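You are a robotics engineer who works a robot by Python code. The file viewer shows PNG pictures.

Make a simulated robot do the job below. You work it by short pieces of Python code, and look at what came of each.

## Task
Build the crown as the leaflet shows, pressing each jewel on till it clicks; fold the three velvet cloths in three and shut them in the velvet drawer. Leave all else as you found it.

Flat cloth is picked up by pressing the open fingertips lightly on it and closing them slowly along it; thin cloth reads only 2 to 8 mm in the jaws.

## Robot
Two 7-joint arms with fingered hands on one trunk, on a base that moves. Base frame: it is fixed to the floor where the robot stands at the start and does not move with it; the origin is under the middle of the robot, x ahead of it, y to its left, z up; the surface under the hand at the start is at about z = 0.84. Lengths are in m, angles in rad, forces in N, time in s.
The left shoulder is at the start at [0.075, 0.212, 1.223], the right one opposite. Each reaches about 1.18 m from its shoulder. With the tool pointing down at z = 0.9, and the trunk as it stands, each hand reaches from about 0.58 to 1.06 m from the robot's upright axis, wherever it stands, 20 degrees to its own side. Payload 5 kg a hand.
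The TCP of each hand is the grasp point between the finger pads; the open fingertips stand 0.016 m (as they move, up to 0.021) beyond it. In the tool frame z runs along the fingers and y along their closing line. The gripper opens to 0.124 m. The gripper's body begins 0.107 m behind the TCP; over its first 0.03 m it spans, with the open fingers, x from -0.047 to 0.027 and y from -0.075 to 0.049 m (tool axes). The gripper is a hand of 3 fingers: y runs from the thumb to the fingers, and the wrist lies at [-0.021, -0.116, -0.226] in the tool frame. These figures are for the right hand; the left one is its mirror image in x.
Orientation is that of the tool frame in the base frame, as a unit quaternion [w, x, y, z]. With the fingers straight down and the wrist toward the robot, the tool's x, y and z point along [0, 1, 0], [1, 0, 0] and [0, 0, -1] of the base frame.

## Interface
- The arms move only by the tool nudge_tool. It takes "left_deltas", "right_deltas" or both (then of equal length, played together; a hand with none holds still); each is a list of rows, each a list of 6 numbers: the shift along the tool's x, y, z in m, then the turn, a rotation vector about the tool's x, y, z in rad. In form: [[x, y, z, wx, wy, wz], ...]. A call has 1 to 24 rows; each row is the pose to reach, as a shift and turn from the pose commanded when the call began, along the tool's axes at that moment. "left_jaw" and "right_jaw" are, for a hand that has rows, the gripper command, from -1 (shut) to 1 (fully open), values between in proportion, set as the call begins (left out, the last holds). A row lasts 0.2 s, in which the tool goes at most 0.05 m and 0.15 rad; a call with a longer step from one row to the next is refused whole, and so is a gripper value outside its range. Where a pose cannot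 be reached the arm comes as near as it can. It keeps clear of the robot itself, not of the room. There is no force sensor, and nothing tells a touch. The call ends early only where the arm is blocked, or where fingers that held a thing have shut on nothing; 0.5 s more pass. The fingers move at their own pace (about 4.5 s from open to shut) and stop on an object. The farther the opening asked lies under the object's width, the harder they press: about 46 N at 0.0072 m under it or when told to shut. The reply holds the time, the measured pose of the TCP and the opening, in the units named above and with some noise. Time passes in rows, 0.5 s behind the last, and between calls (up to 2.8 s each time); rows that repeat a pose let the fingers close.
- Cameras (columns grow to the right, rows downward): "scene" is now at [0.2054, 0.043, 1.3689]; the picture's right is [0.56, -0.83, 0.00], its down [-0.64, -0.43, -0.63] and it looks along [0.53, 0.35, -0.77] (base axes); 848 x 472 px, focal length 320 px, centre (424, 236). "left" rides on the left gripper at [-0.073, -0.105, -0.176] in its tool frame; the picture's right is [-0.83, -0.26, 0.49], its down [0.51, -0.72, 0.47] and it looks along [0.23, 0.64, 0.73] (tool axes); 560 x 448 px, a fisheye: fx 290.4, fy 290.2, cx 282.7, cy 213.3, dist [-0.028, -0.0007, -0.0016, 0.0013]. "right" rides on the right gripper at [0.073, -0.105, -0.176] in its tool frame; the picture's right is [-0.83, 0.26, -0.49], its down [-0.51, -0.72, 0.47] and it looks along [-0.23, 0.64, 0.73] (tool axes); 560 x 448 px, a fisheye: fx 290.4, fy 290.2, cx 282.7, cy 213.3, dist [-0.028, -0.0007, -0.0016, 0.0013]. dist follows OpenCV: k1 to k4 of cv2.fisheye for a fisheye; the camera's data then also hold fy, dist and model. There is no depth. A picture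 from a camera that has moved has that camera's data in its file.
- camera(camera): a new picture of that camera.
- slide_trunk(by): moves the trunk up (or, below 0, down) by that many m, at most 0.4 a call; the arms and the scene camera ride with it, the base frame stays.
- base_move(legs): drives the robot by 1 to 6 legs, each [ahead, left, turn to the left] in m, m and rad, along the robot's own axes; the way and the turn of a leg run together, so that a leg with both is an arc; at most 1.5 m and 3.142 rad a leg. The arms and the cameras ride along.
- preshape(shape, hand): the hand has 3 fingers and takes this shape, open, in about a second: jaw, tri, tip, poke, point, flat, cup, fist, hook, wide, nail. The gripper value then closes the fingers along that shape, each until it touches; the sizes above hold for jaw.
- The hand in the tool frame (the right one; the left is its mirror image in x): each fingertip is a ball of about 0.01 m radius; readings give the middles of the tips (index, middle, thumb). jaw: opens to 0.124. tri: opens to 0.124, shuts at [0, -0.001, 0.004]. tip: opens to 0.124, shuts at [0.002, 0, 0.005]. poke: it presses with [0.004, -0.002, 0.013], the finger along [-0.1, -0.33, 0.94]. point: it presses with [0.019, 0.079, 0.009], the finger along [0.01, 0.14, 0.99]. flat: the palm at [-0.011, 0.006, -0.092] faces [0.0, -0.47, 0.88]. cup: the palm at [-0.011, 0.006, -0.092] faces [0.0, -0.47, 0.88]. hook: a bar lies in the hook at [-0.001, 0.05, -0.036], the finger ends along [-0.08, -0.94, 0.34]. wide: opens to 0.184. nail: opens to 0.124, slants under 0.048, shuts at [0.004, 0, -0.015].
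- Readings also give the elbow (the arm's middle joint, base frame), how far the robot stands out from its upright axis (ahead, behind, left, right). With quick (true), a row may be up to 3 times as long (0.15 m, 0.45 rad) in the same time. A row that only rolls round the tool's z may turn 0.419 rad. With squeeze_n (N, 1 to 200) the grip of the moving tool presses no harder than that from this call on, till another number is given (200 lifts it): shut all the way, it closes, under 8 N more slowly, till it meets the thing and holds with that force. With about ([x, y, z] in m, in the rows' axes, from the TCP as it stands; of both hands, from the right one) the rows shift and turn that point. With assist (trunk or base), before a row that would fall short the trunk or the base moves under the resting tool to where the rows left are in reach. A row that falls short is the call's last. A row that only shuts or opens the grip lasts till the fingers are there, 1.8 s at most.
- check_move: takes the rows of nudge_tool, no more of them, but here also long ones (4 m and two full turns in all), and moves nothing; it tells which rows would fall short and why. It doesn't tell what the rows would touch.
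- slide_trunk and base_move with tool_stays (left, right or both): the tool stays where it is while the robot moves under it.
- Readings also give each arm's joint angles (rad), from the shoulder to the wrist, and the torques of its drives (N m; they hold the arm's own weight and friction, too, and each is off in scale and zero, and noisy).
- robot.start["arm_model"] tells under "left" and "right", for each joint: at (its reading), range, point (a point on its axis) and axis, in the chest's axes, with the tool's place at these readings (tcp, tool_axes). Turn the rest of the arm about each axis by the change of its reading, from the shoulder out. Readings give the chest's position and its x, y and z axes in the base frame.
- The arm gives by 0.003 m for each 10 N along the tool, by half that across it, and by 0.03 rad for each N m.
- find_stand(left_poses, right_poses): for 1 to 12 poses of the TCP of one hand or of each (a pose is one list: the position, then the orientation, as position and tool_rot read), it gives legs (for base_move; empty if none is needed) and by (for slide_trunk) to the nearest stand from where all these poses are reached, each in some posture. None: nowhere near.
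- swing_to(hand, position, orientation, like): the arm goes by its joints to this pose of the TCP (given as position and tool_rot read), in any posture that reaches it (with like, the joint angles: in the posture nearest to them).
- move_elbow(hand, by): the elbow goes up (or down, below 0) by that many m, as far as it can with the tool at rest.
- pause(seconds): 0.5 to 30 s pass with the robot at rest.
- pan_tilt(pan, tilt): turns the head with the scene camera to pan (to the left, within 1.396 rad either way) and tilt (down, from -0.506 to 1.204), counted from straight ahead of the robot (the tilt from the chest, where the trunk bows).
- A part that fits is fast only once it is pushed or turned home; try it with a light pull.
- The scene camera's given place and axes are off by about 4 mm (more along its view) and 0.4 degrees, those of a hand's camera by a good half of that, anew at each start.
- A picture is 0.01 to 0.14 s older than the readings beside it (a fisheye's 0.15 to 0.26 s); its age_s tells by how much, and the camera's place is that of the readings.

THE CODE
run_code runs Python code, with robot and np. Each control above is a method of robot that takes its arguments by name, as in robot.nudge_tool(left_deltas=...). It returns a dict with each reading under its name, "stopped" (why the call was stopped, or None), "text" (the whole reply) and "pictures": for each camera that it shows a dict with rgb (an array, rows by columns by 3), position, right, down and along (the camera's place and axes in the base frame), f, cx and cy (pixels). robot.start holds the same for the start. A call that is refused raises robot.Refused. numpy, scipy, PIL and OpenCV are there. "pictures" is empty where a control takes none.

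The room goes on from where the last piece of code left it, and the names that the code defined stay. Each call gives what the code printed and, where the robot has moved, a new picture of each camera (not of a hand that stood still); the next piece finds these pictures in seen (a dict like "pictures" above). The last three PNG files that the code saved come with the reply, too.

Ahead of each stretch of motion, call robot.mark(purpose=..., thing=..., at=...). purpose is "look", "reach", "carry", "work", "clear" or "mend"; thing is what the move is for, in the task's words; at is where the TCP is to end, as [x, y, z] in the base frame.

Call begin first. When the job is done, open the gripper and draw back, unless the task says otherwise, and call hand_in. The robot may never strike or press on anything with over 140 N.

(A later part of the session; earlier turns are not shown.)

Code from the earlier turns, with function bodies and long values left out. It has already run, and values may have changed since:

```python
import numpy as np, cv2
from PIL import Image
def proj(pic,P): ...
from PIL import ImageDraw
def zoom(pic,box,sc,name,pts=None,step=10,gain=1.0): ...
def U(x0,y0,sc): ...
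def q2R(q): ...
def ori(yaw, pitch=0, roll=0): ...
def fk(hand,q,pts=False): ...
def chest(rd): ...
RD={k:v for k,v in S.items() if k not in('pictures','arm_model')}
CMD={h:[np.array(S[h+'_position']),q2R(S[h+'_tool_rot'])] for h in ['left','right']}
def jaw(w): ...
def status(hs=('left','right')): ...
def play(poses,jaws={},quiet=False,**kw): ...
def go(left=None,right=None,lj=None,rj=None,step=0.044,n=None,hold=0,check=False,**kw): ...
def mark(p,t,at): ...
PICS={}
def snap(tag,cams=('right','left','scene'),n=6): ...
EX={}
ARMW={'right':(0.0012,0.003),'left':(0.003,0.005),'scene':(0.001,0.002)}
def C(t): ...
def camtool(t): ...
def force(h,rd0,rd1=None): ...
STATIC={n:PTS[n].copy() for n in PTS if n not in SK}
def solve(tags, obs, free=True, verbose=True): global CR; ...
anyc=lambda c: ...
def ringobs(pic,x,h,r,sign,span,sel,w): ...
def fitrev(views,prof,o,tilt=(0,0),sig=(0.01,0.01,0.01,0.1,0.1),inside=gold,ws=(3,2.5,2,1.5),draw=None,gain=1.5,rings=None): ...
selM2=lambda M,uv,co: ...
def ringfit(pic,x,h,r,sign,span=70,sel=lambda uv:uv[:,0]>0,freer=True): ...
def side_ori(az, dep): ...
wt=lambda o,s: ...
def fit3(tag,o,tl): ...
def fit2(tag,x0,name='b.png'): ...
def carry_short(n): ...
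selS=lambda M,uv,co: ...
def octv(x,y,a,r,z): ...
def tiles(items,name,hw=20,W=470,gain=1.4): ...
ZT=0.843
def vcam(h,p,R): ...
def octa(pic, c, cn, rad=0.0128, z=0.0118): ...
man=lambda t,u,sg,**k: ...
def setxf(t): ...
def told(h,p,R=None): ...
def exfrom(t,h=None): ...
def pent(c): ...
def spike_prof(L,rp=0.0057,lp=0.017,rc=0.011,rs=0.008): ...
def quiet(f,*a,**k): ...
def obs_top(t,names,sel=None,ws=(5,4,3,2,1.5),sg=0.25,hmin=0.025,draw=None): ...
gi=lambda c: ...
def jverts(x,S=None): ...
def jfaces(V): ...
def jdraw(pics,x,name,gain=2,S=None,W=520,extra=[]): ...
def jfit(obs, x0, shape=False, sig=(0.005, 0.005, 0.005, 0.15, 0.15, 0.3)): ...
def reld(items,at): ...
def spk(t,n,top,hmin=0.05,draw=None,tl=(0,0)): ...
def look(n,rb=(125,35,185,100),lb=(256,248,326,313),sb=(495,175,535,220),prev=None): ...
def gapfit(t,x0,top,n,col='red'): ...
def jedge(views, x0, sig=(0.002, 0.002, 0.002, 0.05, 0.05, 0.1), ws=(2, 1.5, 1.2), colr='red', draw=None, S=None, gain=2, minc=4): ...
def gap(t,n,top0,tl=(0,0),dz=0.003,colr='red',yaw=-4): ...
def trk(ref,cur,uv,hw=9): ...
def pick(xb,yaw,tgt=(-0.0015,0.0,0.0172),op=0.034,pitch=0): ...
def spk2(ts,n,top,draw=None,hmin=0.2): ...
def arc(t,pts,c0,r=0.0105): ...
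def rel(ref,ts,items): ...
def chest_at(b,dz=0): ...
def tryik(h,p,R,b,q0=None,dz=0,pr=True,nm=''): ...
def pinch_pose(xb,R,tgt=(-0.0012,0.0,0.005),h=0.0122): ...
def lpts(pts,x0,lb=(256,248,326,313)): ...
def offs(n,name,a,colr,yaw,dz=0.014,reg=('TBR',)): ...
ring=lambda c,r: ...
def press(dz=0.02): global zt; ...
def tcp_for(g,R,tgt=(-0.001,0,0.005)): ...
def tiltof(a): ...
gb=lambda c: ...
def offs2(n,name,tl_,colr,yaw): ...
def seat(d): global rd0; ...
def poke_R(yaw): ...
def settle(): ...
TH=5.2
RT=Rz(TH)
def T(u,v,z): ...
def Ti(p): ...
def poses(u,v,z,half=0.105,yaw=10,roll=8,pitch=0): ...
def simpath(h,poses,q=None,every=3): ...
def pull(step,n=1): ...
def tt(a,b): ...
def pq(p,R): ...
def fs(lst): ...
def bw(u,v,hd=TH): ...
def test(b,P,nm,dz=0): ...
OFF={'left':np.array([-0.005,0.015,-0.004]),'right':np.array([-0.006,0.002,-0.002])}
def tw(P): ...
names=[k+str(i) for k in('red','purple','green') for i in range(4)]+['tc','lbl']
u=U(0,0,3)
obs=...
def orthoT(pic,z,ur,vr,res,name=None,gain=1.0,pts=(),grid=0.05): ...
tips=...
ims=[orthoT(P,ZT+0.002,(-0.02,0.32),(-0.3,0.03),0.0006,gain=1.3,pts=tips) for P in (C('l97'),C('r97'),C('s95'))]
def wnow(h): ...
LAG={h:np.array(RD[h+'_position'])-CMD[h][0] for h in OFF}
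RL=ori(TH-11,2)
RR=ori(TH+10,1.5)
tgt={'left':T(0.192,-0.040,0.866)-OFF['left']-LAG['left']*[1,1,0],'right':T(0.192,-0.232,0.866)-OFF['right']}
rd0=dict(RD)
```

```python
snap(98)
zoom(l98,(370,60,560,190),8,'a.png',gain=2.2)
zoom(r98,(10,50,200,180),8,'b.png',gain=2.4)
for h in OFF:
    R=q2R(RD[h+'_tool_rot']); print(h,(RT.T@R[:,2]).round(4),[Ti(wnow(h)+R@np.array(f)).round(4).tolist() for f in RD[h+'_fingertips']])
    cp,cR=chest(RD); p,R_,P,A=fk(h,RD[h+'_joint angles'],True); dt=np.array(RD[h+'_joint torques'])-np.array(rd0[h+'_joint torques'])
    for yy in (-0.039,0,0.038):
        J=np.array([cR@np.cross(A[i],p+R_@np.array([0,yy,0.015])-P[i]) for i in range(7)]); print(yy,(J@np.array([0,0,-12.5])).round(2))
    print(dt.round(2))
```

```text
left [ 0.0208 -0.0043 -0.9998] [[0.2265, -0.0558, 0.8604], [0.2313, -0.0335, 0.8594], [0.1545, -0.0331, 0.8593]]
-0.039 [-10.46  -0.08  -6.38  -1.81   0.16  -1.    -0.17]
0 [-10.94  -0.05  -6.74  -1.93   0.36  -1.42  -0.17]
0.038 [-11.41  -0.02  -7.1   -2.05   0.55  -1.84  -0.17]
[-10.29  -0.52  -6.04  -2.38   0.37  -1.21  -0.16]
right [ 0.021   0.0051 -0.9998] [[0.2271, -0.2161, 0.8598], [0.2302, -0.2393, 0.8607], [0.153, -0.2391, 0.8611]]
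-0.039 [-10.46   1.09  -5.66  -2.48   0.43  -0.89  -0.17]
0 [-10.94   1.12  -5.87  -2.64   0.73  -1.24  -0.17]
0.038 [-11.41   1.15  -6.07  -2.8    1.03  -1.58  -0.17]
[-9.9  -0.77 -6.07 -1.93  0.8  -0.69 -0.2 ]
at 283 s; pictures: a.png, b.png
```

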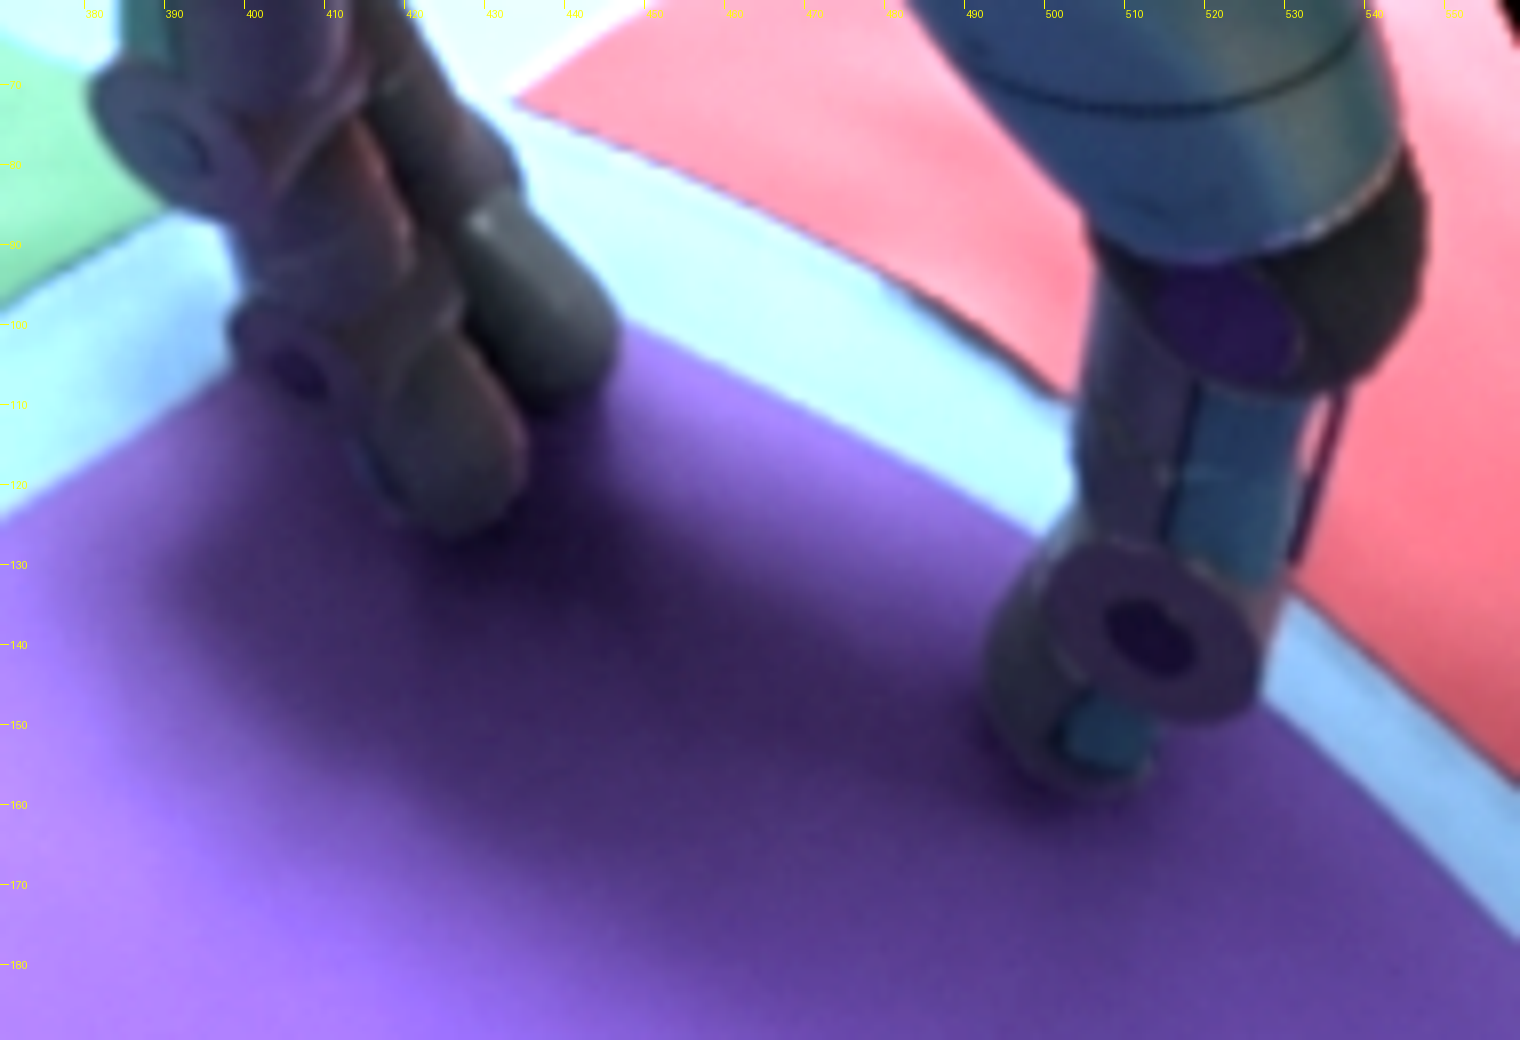

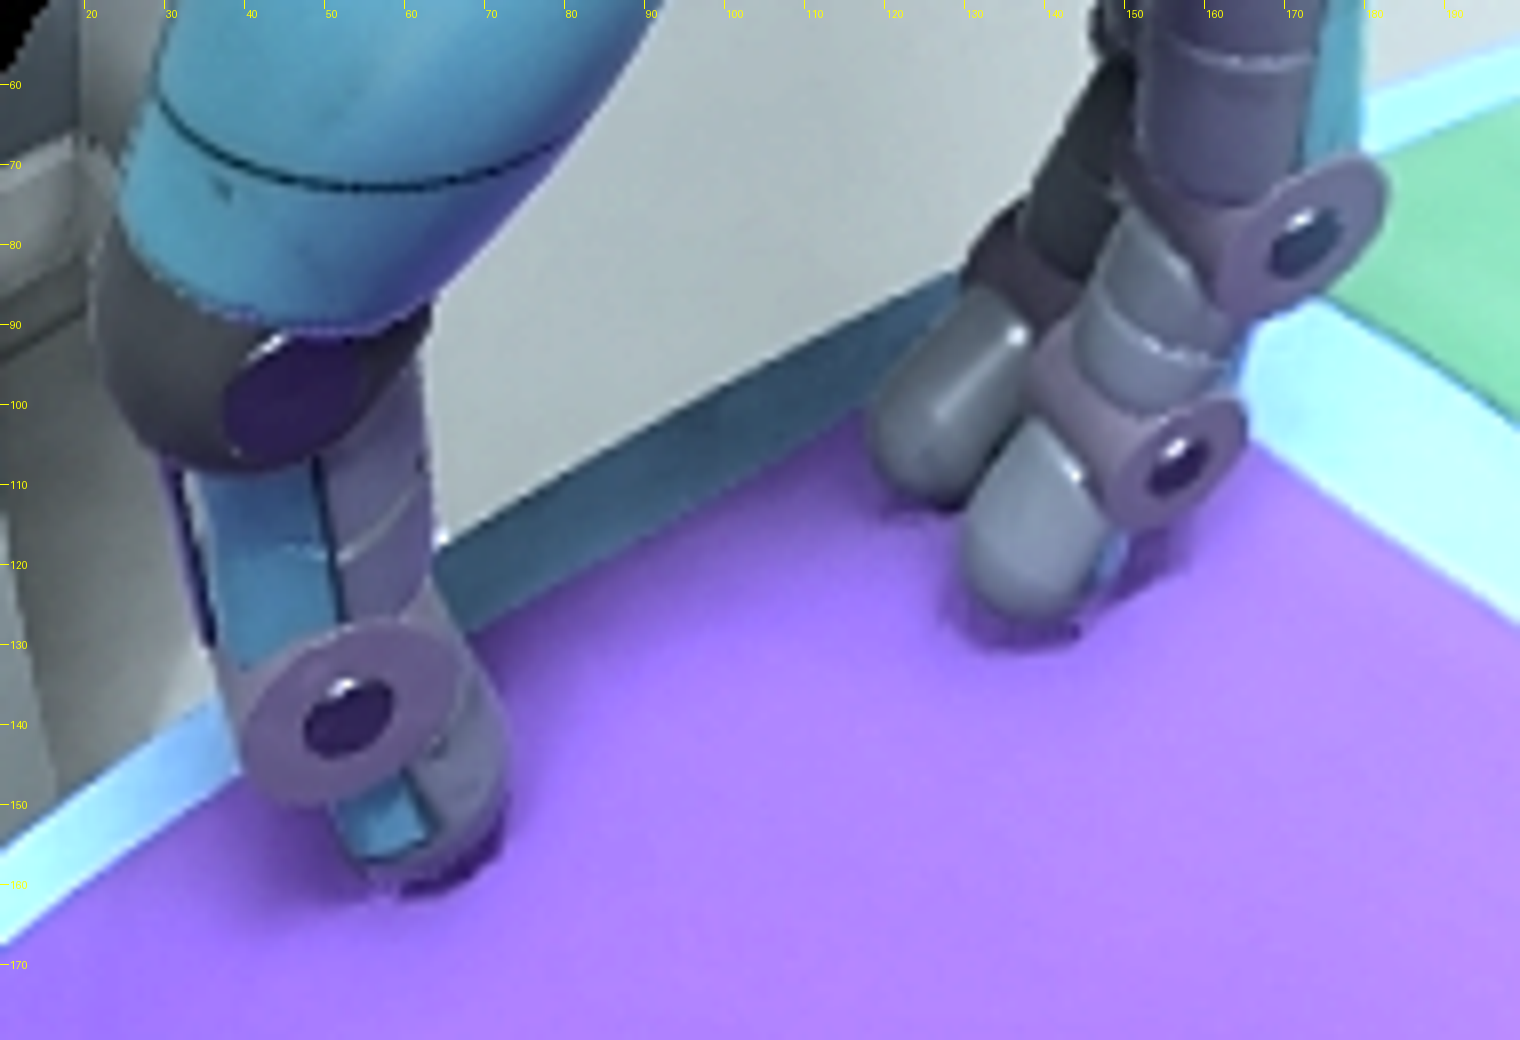

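```python
RL=ori(TH-11,-1.2);RR=ori(TH+10,-1.8)
go(left=[(CMD['left'][0]+[0,0,0.0005],RL)],right=[(CMD['right'][0]+[0,0,-0.0005],RR)],n=2)
for h in OFF: force(h,rd0); print(h,Ti(wnow(h)).round(4),RD[h+'_fingertips'])
snap(99)
zoom(l99,(370,60,560,190),6,'a.png',gain=2.2)
zoom(r99,(10,50,200,180),6,'b.png',gain=2.4)
```

```text
t 284.1
left pos [0.7247 0.7379 0.8664] err mm [ 3.4542 -2.0263  4.986 ] rot err deg [-0.03 -1.12  0.21] open 0.0566
right pos [0.7388 0.5664 0.8616] err mm [-0.7588  0.6354  6.4981] rot err deg [ 0.28 -0.86  0.23] open 0.0574
push force on the world ~ [-2.2  0.3 -9.5] dtau [-9.22 -0.51 -4.87 -2.27  0.59 -1.67  0.01]
left [ 0.1927 -0.0411  0.8635] [[-0.0084, 0.0372, 0.0046], [0.0155, 0.0365, 0.0059], [-0.0009, -0.0399, 0.0036]]
push force on the world ~ [-1.2  0.5 -9.2] dtau [-7.27  0.36 -5.92 -0.51  0.55 -0.84 -0.12]
right [ 0.1913 -0.2313  0.864 ] [[0.0088, 0.0385, 0.0053], [-0.0146, 0.0375, 0.0044], [0.0011, -0.0401, 0.0036]]
at 284 s; pictures: scene, a.png, b.png
```

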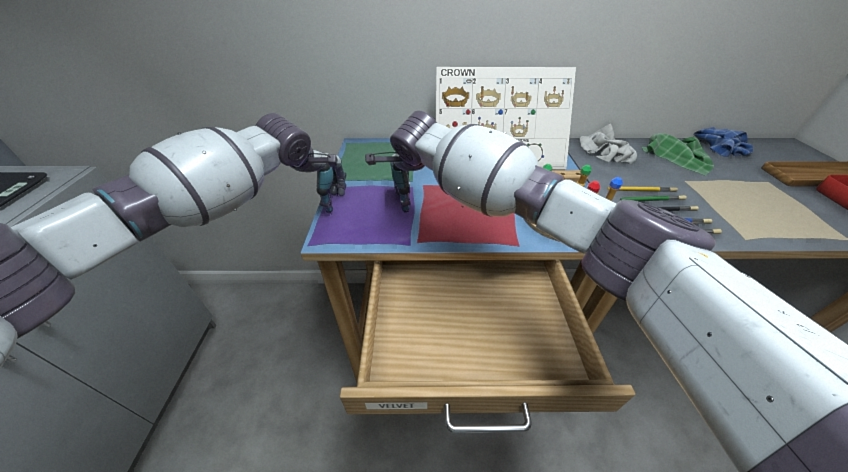

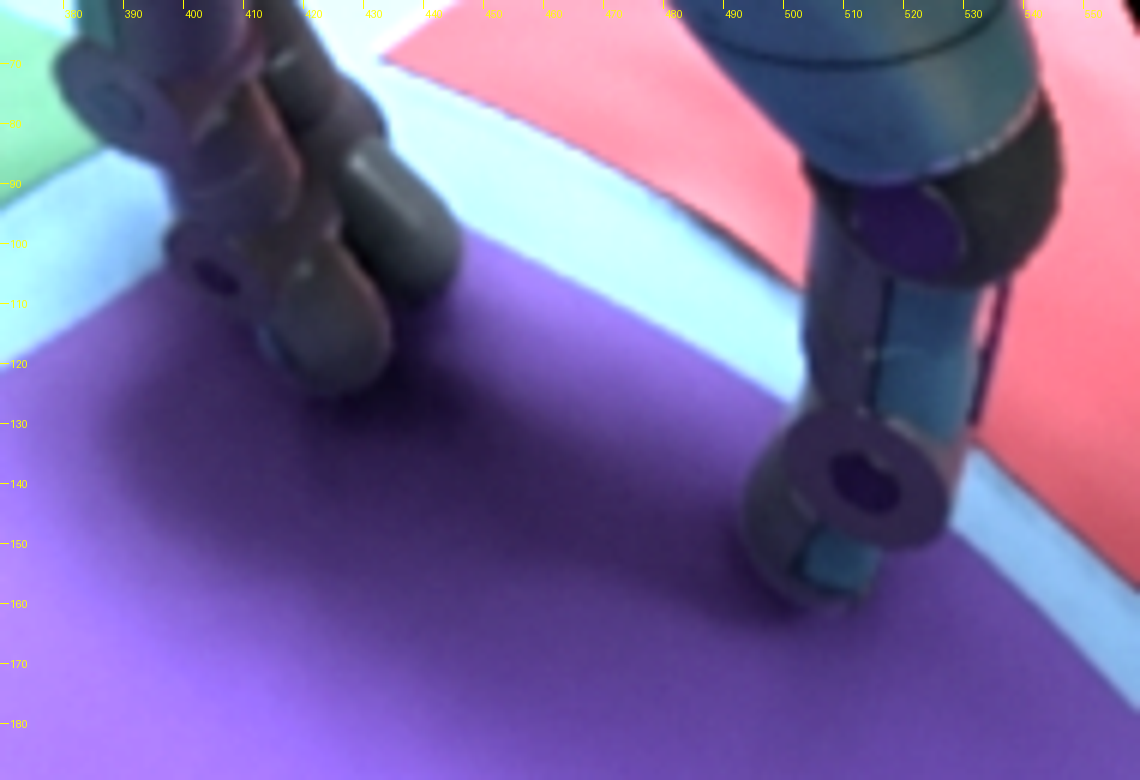

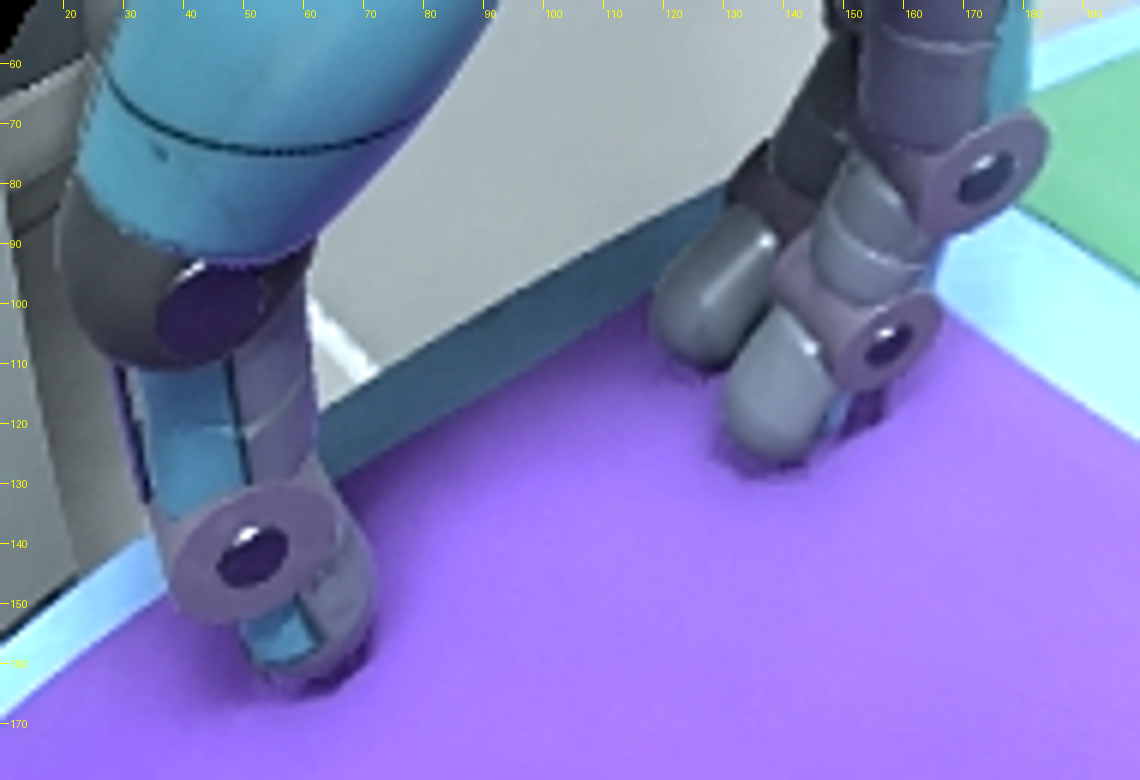

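```python
mark('work','purple velvet cloth',CMD['right'][0])
RL=ori(TH-11,-1.4);RR=ori(TH+10,-2.6)
play({'left':[(CMD['left'][0],RL)]*3,'right':[(CMD['right'][0],RR)]*3},{'left':jaw(0.032),'right':jaw(0.032)},squeeze_n=20)
for h in OFF: force(h,rd0); print(h,Ti(wnow(h)).round(4),RD[h+'_fingertips'])
snap(100)
zoom(l100,(230,40,560,380),3,'a.png',gain=1.8)
zoom(r100,(0,40,330,380),3,'b.png',gain=2.0)
```

```text
t 285.2
left pos [0.7252 0.7359 0.8636] err mm [ 3.9542 -4.0263  2.186 ] rot err deg [-0.34 -0.49 -0.03] open 0.03
right pos [0.7399 0.5674 0.8587] err mm [0.3412 1.6354 3.5981] rot err deg [ 0.29 -0.76  0.32] open 0.0312
push force on the world ~ [-3.8  3.5 -5.3] dtau [-4.03  2.4  -4.56 -2.9  -0.05 -1.9  -0.32]
left [ 0.193  -0.0432  0.8607] [[-0.0086, 0.0153, 0.0029], [0.0144, 0.021, 0.0024], [-0.0022, -0.0087, -0.0026]]
push force on the world ~ [-1.5 -2.9 -5.2] dtau [-4.31  2.23 -3.56 -1.92  0.03 -1.29 -0.23]
right [ 0.1925 -0.2304  0.8611] [[0.0083, 0.0148, 0.0017], [-0.0162, 0.0205, 0.002], [0.0025, -0.0068, -0.0018]]
at 286 s; pictures: scene, right, left, a.png, b.png
```

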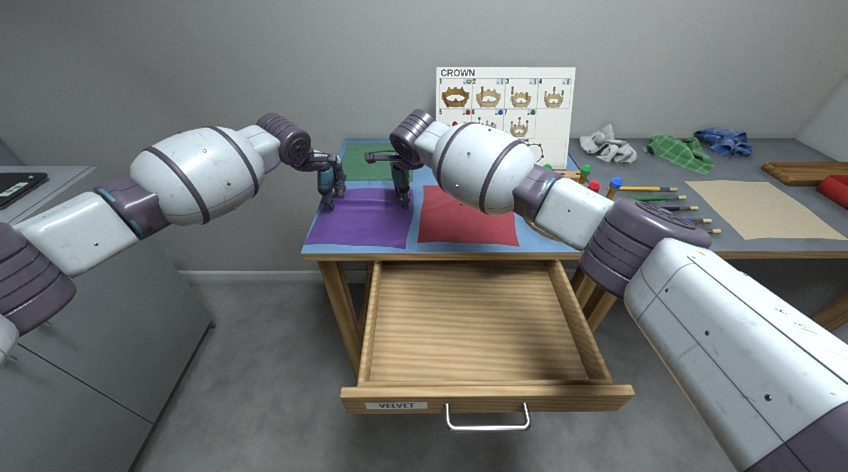

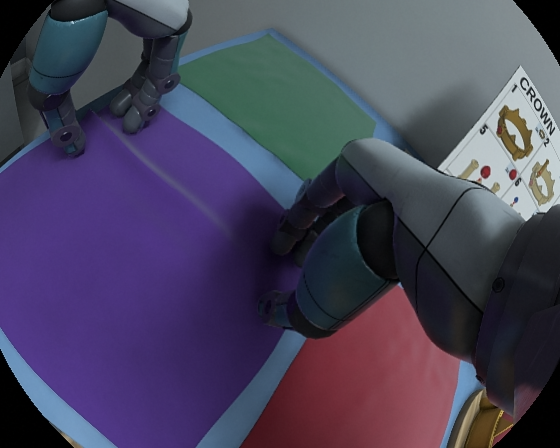

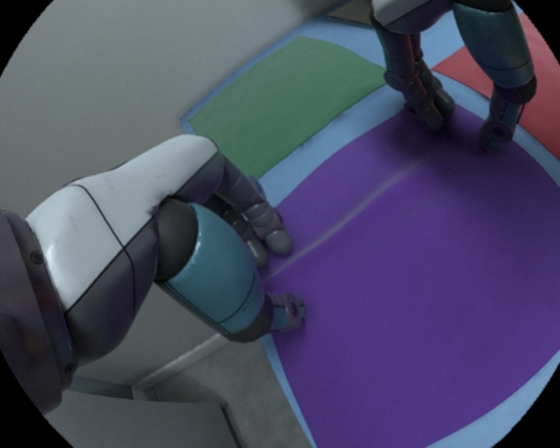

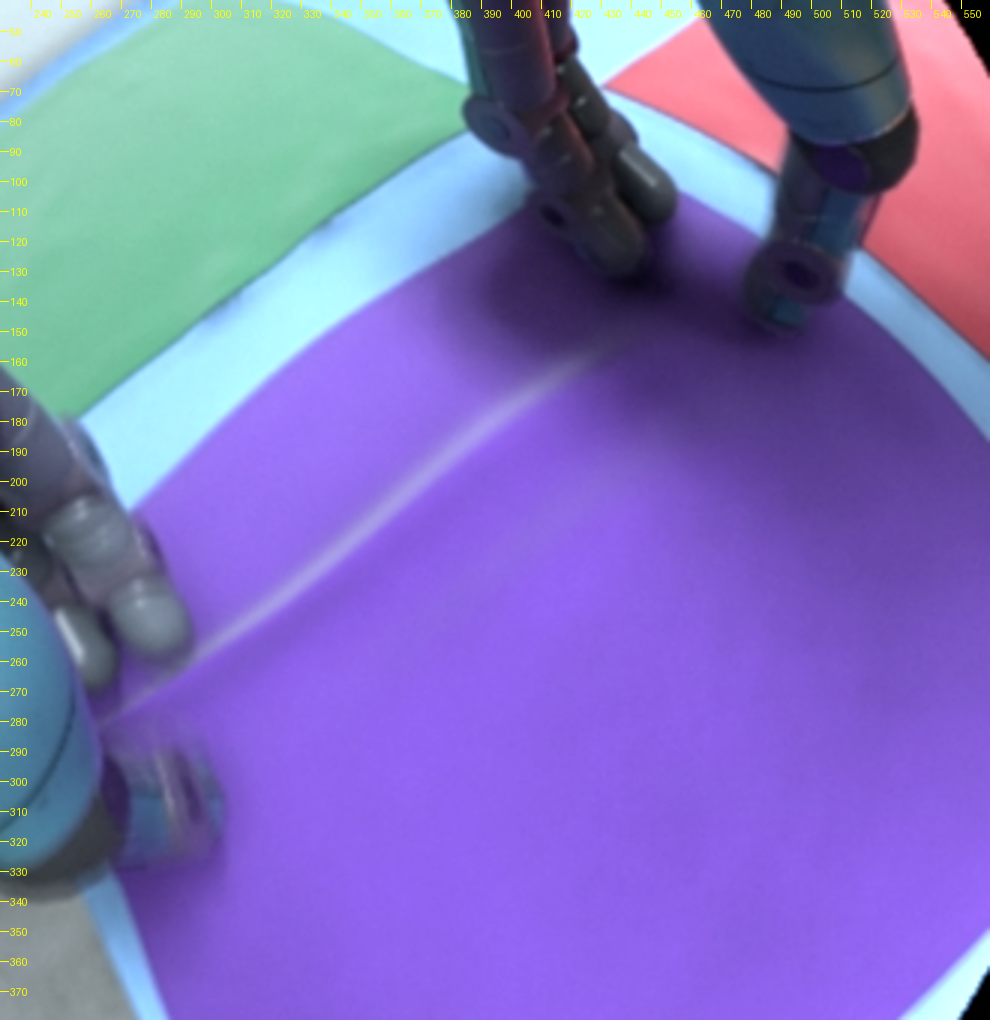

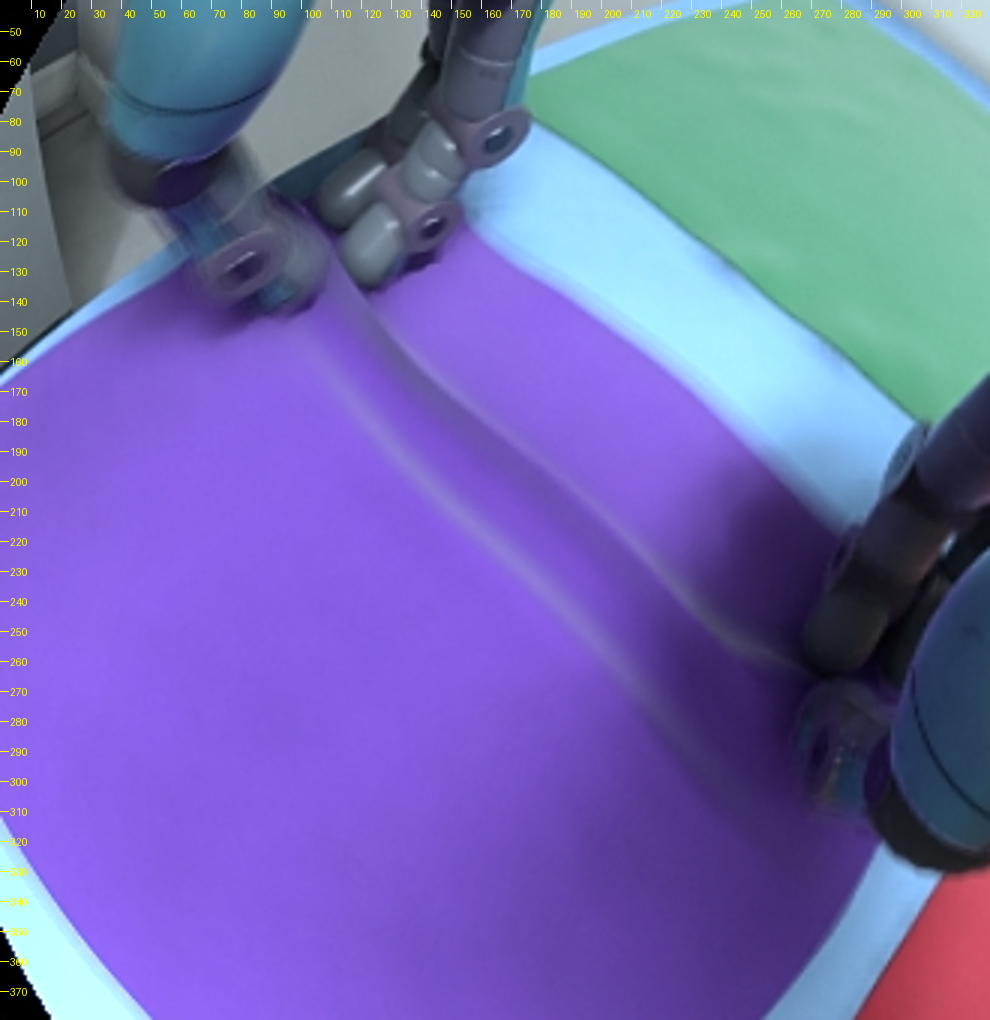

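```python
play({'left':[(CMD['left'][0]-[0,0,0.001],RL)]*4,'right':[(CMD['right'][0]-[0,0,0.001],RR)]*4},{'left':-1,'right':-1},squeeze_n=20)
for h in OFF: force(h,rd0); print(h,Ti(wnow(h)).round(4),RD[h+'_fingertips'])
settle();status();print(RD['left_fingertips'],RD['right_fingertips'])
snap(101)
zoom(l101,(230,40,560,380),3,'a.png',gain=1.8)
zoom(r101,(0,40,330,380),3,'b.png',gain=2.0)
zoom(s101,(290,130,450,265),7,'c.png',gain=1.3)
```

```text
t 287.2
left pos [0.7238 0.7361 0.8667] err mm [ 2.5542 -3.8263  6.286 ] rot err deg [-0.18 -0.5  -0.11] open 0.0076
right pos [0.7395 0.567  0.8625] err mm [-0.0588  1.2354  8.3981] rot err deg [ 0.5  -1.06  0.32] open 0.0053
push force on the world ~ [  2.1   3.6 -12.8] dtau [-8.66  1.93 -6.99 -5.33 -0.48 -1.71 -0.16]
left [ 0.1916 -0.0428  0.8638] [[-0.0082, 0.0215, 0.0044], [0.0154, 0.0143, 0.0051], [-0.0004, -0.0124, 0.0036]]
push force on the world ~ [ -3.7  -3.4 -11.5] dtau [-10.24   1.98  -7.05  -3.08   0.71  -2.27  -0.47]
right [ 0.1921 -0.2308  0.8649] [[0.0086, 0.0152, 0.006], [-0.0156, 0.0107, 0.0052], [0.0004, -0.0137, 0.0045]]
left pos [0.7238 0.7364 0.8662] err mm [ 2.5542 -3.5263  5.786 ] rot err deg [-0.26 -0.58 -0.11] open 0.0049
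right pos [0.7387 0.5674 0.8618] err mm [-0.8588  1.6354  7.6981] rot err deg [ 0.38 -0.83  0.32] open 0.0
[[-0.0079, 0.0199, 0.0057], [0.0152, 0.0146, 0.0035], [0.0003, -0.0055, 0.0032]] [[0.0091, 0.0112, 0.0049], [-0.0151, 0.0041, 0.0062], [-0.0004, -0.0094, 0.0046]]
at 288 s; pictures: scene, right, left, a.png, b.png, c.png
```

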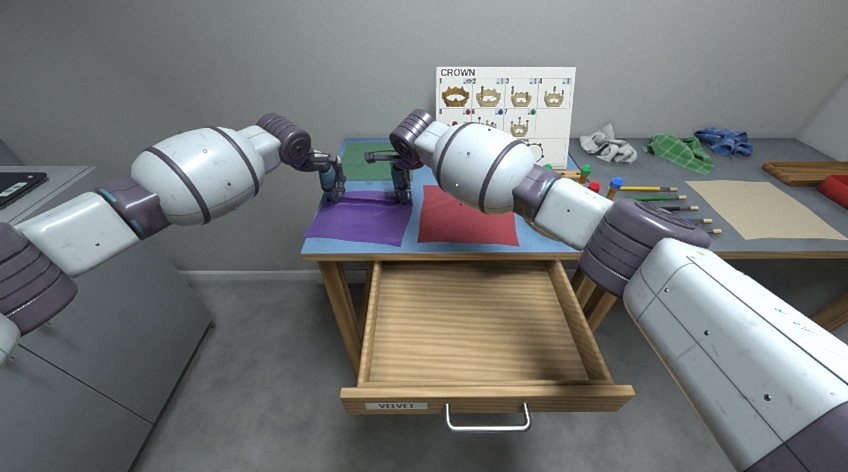

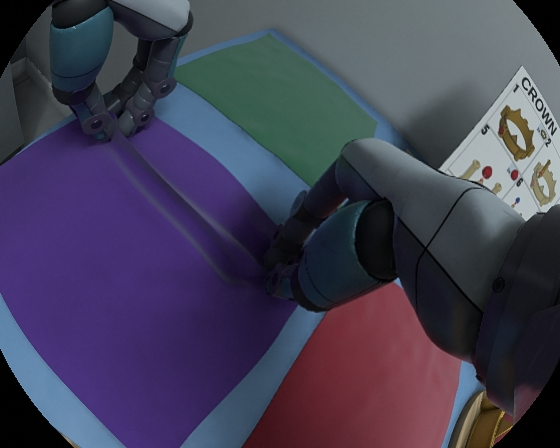

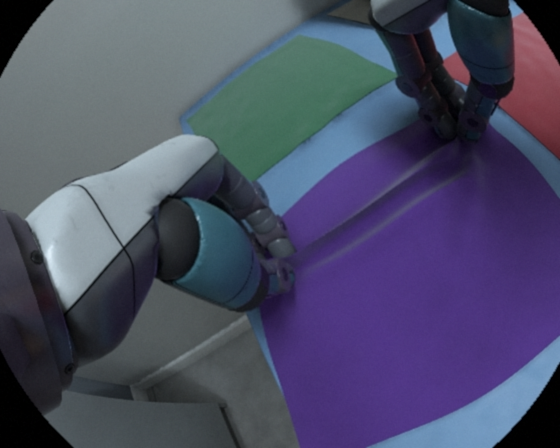

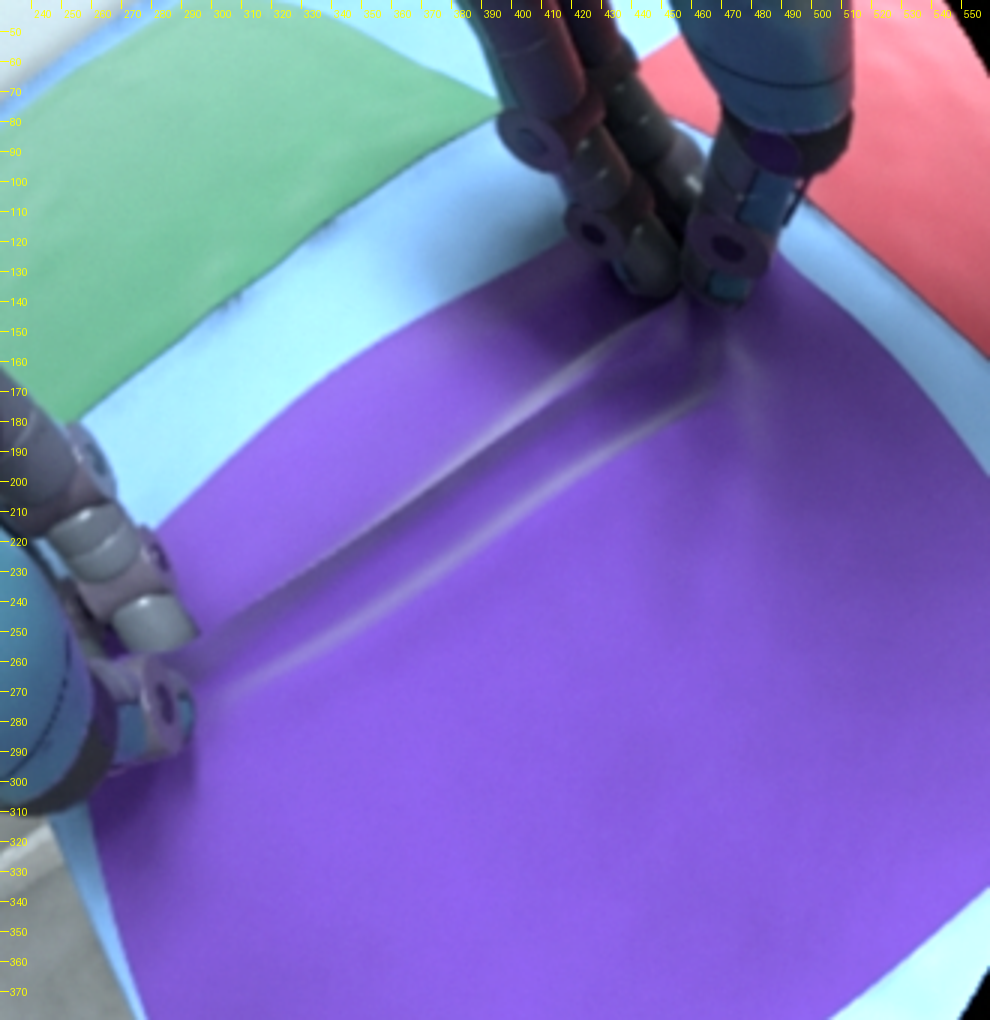

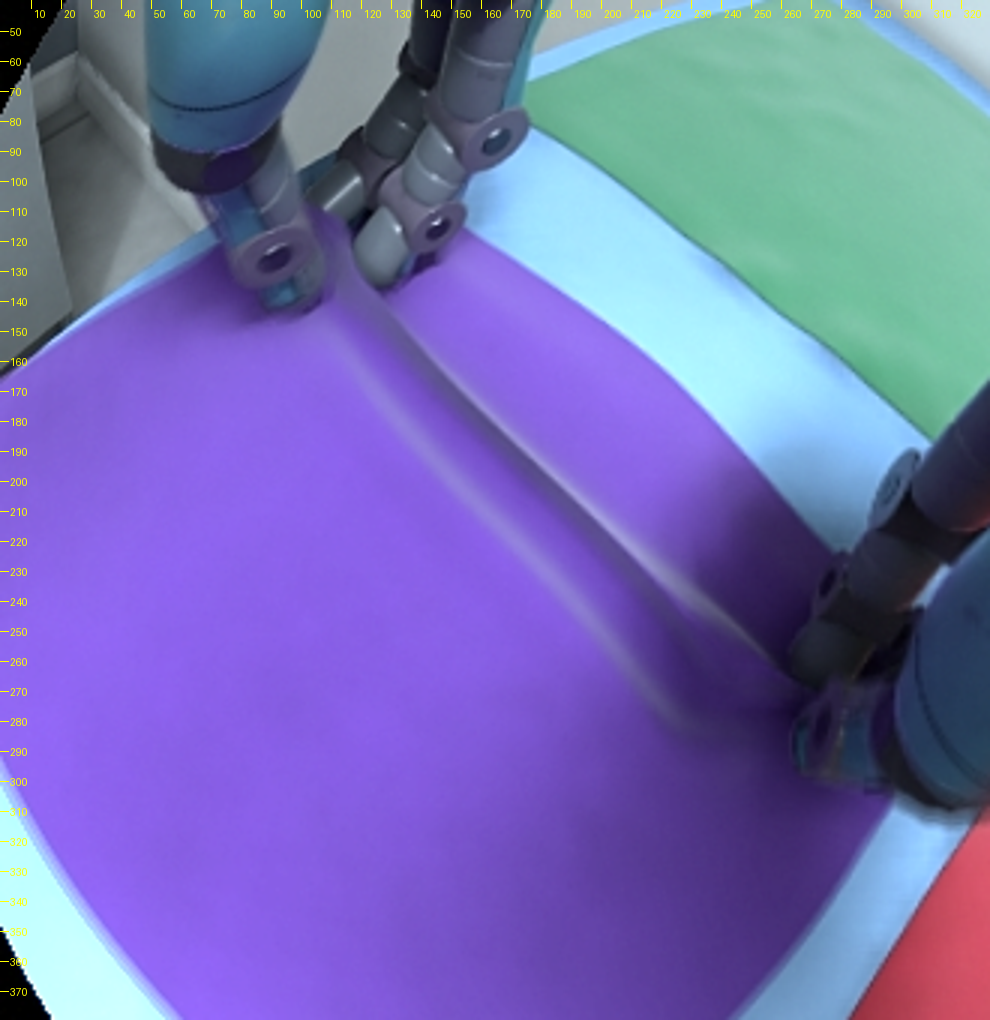

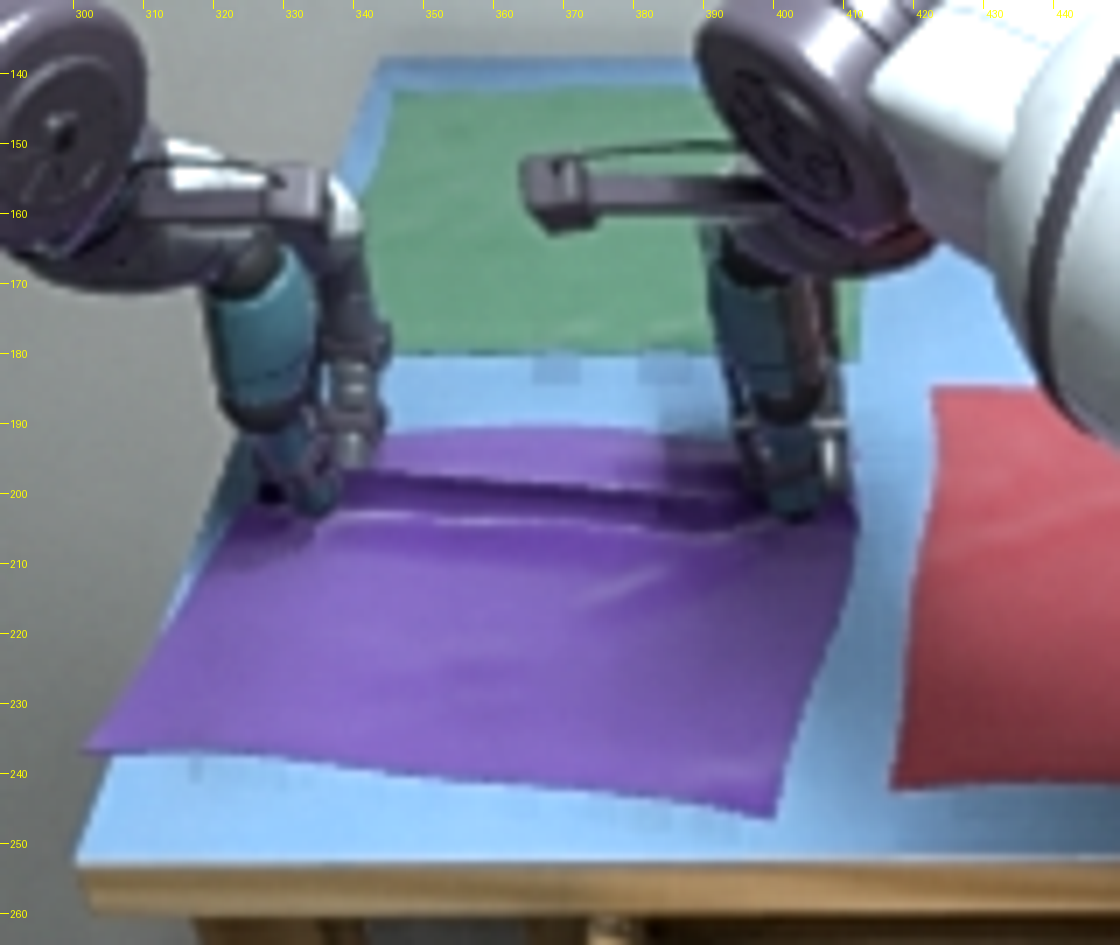

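```python
snap(102,n=12)
r=robot.camera(camera='right'); print({k:r[k] for k in r if 'opening' in k or 'fingertips' in k or k=='t'})
zoom(l102,(410,80,520,190),9,'a.png',gain=2.6)
zoom(r102,(220,220,340,340),8,'b.png',gain=3.0)
EX['s102']=EX['s95'].copy()
orthoT(C('s102'),ZT+0.002,(-0.02,0.32),(-0.3,0.03),0.0004,'c.png',gain=1.3);
```

```text
{}
at 288 s; pictures: a.png, b.png, c.png
```

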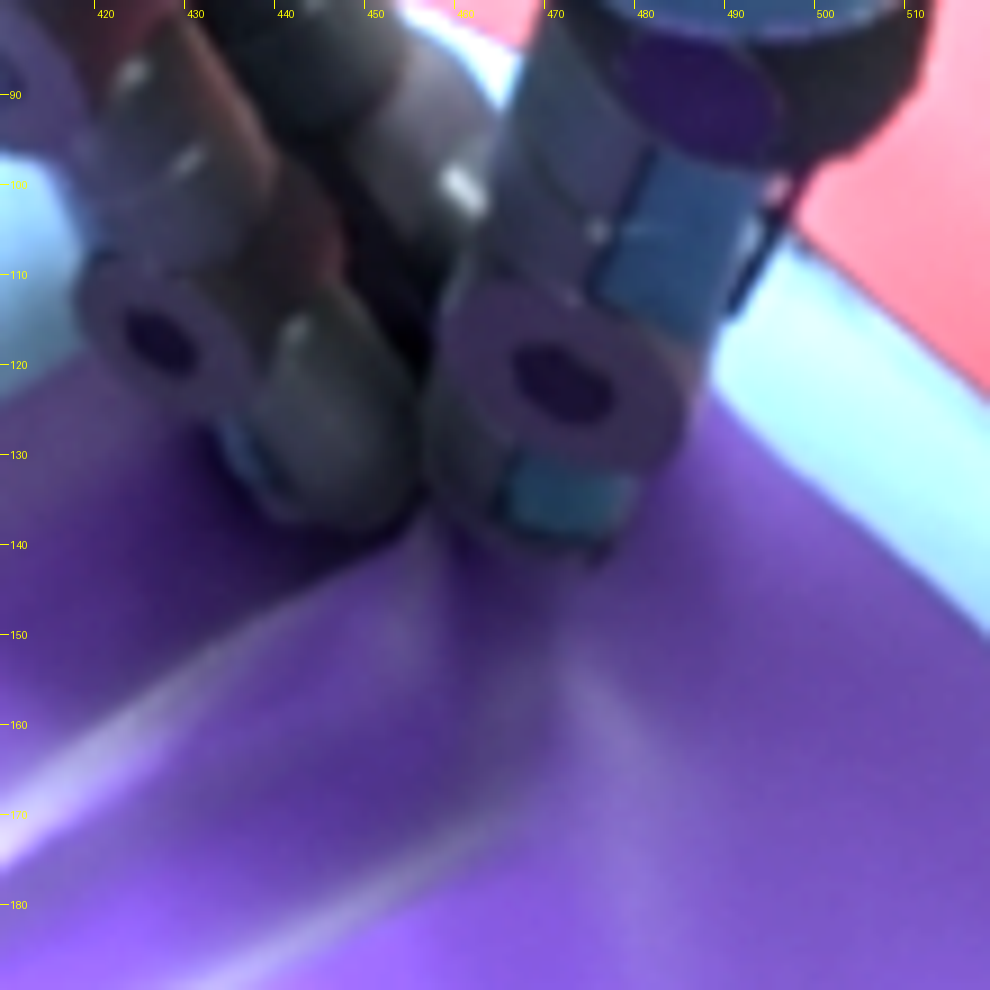

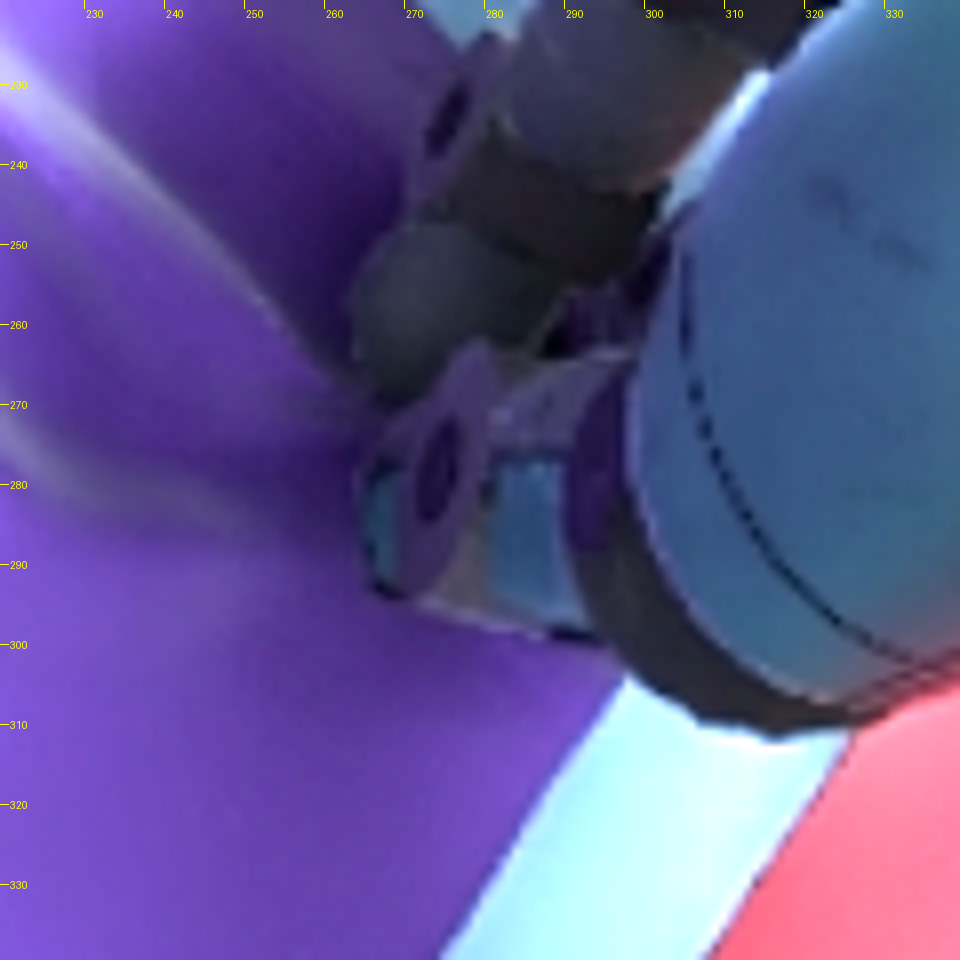

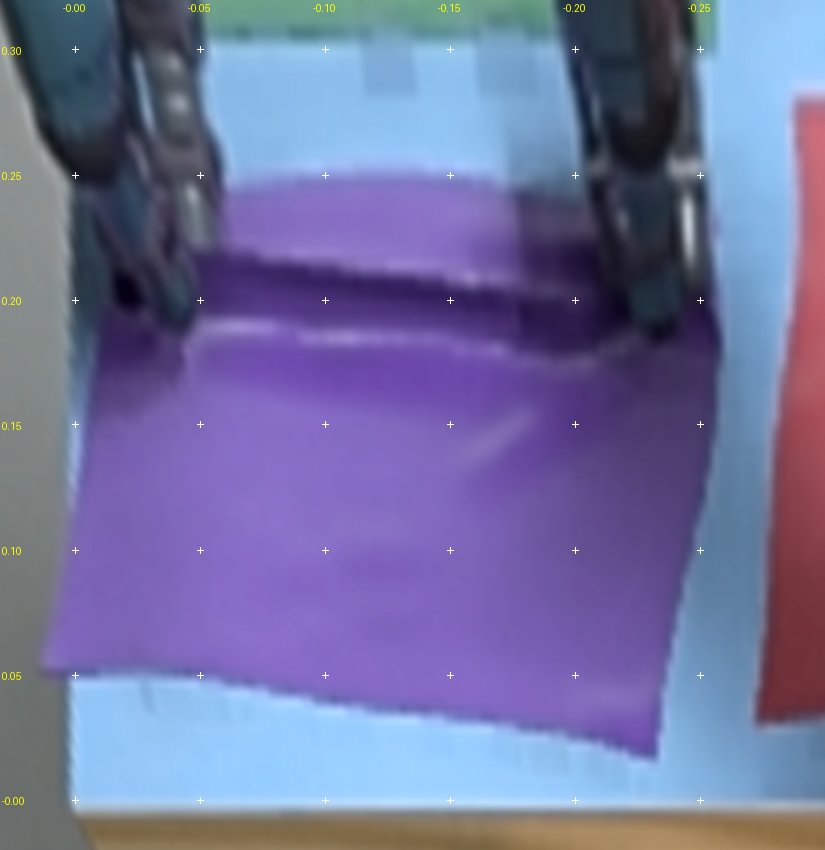

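```python
mark('mend','purple velvet cloth',CMD['right'][0])
RR=ori(TH+8,-0.3)
pr0=CMD['right'][0].copy()
p1=pr0+np.array([0,0,0.017])-0.010*RT[:,0]
play({'right':[(pr0+[0,0,0.009],CMD['right'][1]),(pr0+[0,0,0.016],RR)]+[(pr0+[0,0,0.017]-s*0.010*RT[:,0],RR) for s in (0.25,0.5,0.75,1,1)]},{'right':jaw(0.044)})
settle();status();print(RD['left_fingertips'],RD['right_fingertips'])
snap(103)
for t in ('l103','r103'): EX[t]=EX[t[0]+'97'].copy()
EX['s103']=EX['s95'].copy()
tips=[Ti(camtool(t)[0]+camtool(t)[1]@np.array(f)) for t,h in (('r103','right'),('l103','left')) for f in RD[h+'_fingertips']];print(np.round(tips,3))
ims=[orthoT(P,ZT+0.002,(-0.02,0.32),(-0.3,0.03),0.0006,gain=g,pts=tips) for P,g in ((C('l103'),1.8),(C('r103'),2),(C('s103'),1.3))]
Image.fromarray(np.hstack([np.array(i) for i in ims])).save('a.png')
zoom(l103,(370,60,560,220),6,'b.png',gain=2.2)
```

```text
t 291.0
right pos [0.7292 0.5652 0.8713] err mm [-0.3999  0.3417  0.1981] rot err deg [-0.02 -0.22 -0.13] open 0.0441
left pos [0.7246 0.7365 0.865 ] err mm [ 3.3542 -3.4263  4.586 ] rot err deg [-0.26 -0.58 -0.04] open 0.0049
right pos [0.7292 0.565  0.8707] err mm [-0.3999  0.1417 -0.4019] rot err deg [-0.02 -0.22 -0.13] open 0.0441
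[[-0.0092, 0.0165, 0.0033], [0.0149, 0.0118, 0.0039], [-0.0007, -0.0006, 0.002]] [[0.0082, 0.032, 0.0052], [-0.0158, 0.0309, 0.0048], [0.0003, -0.0334, 0.003]]
[[ 0.212 -0.219  0.868]
 [ 0.214 -0.243  0.868]
 [ 0.148 -0.236  0.87 ]
 [ 0.207 -0.054  0.858]
 [ 0.206 -0.03   0.858]
 [ 0.192 -0.043  0.86 ]]
at 291 s; pictures: scene, right, a.png, b.png
```

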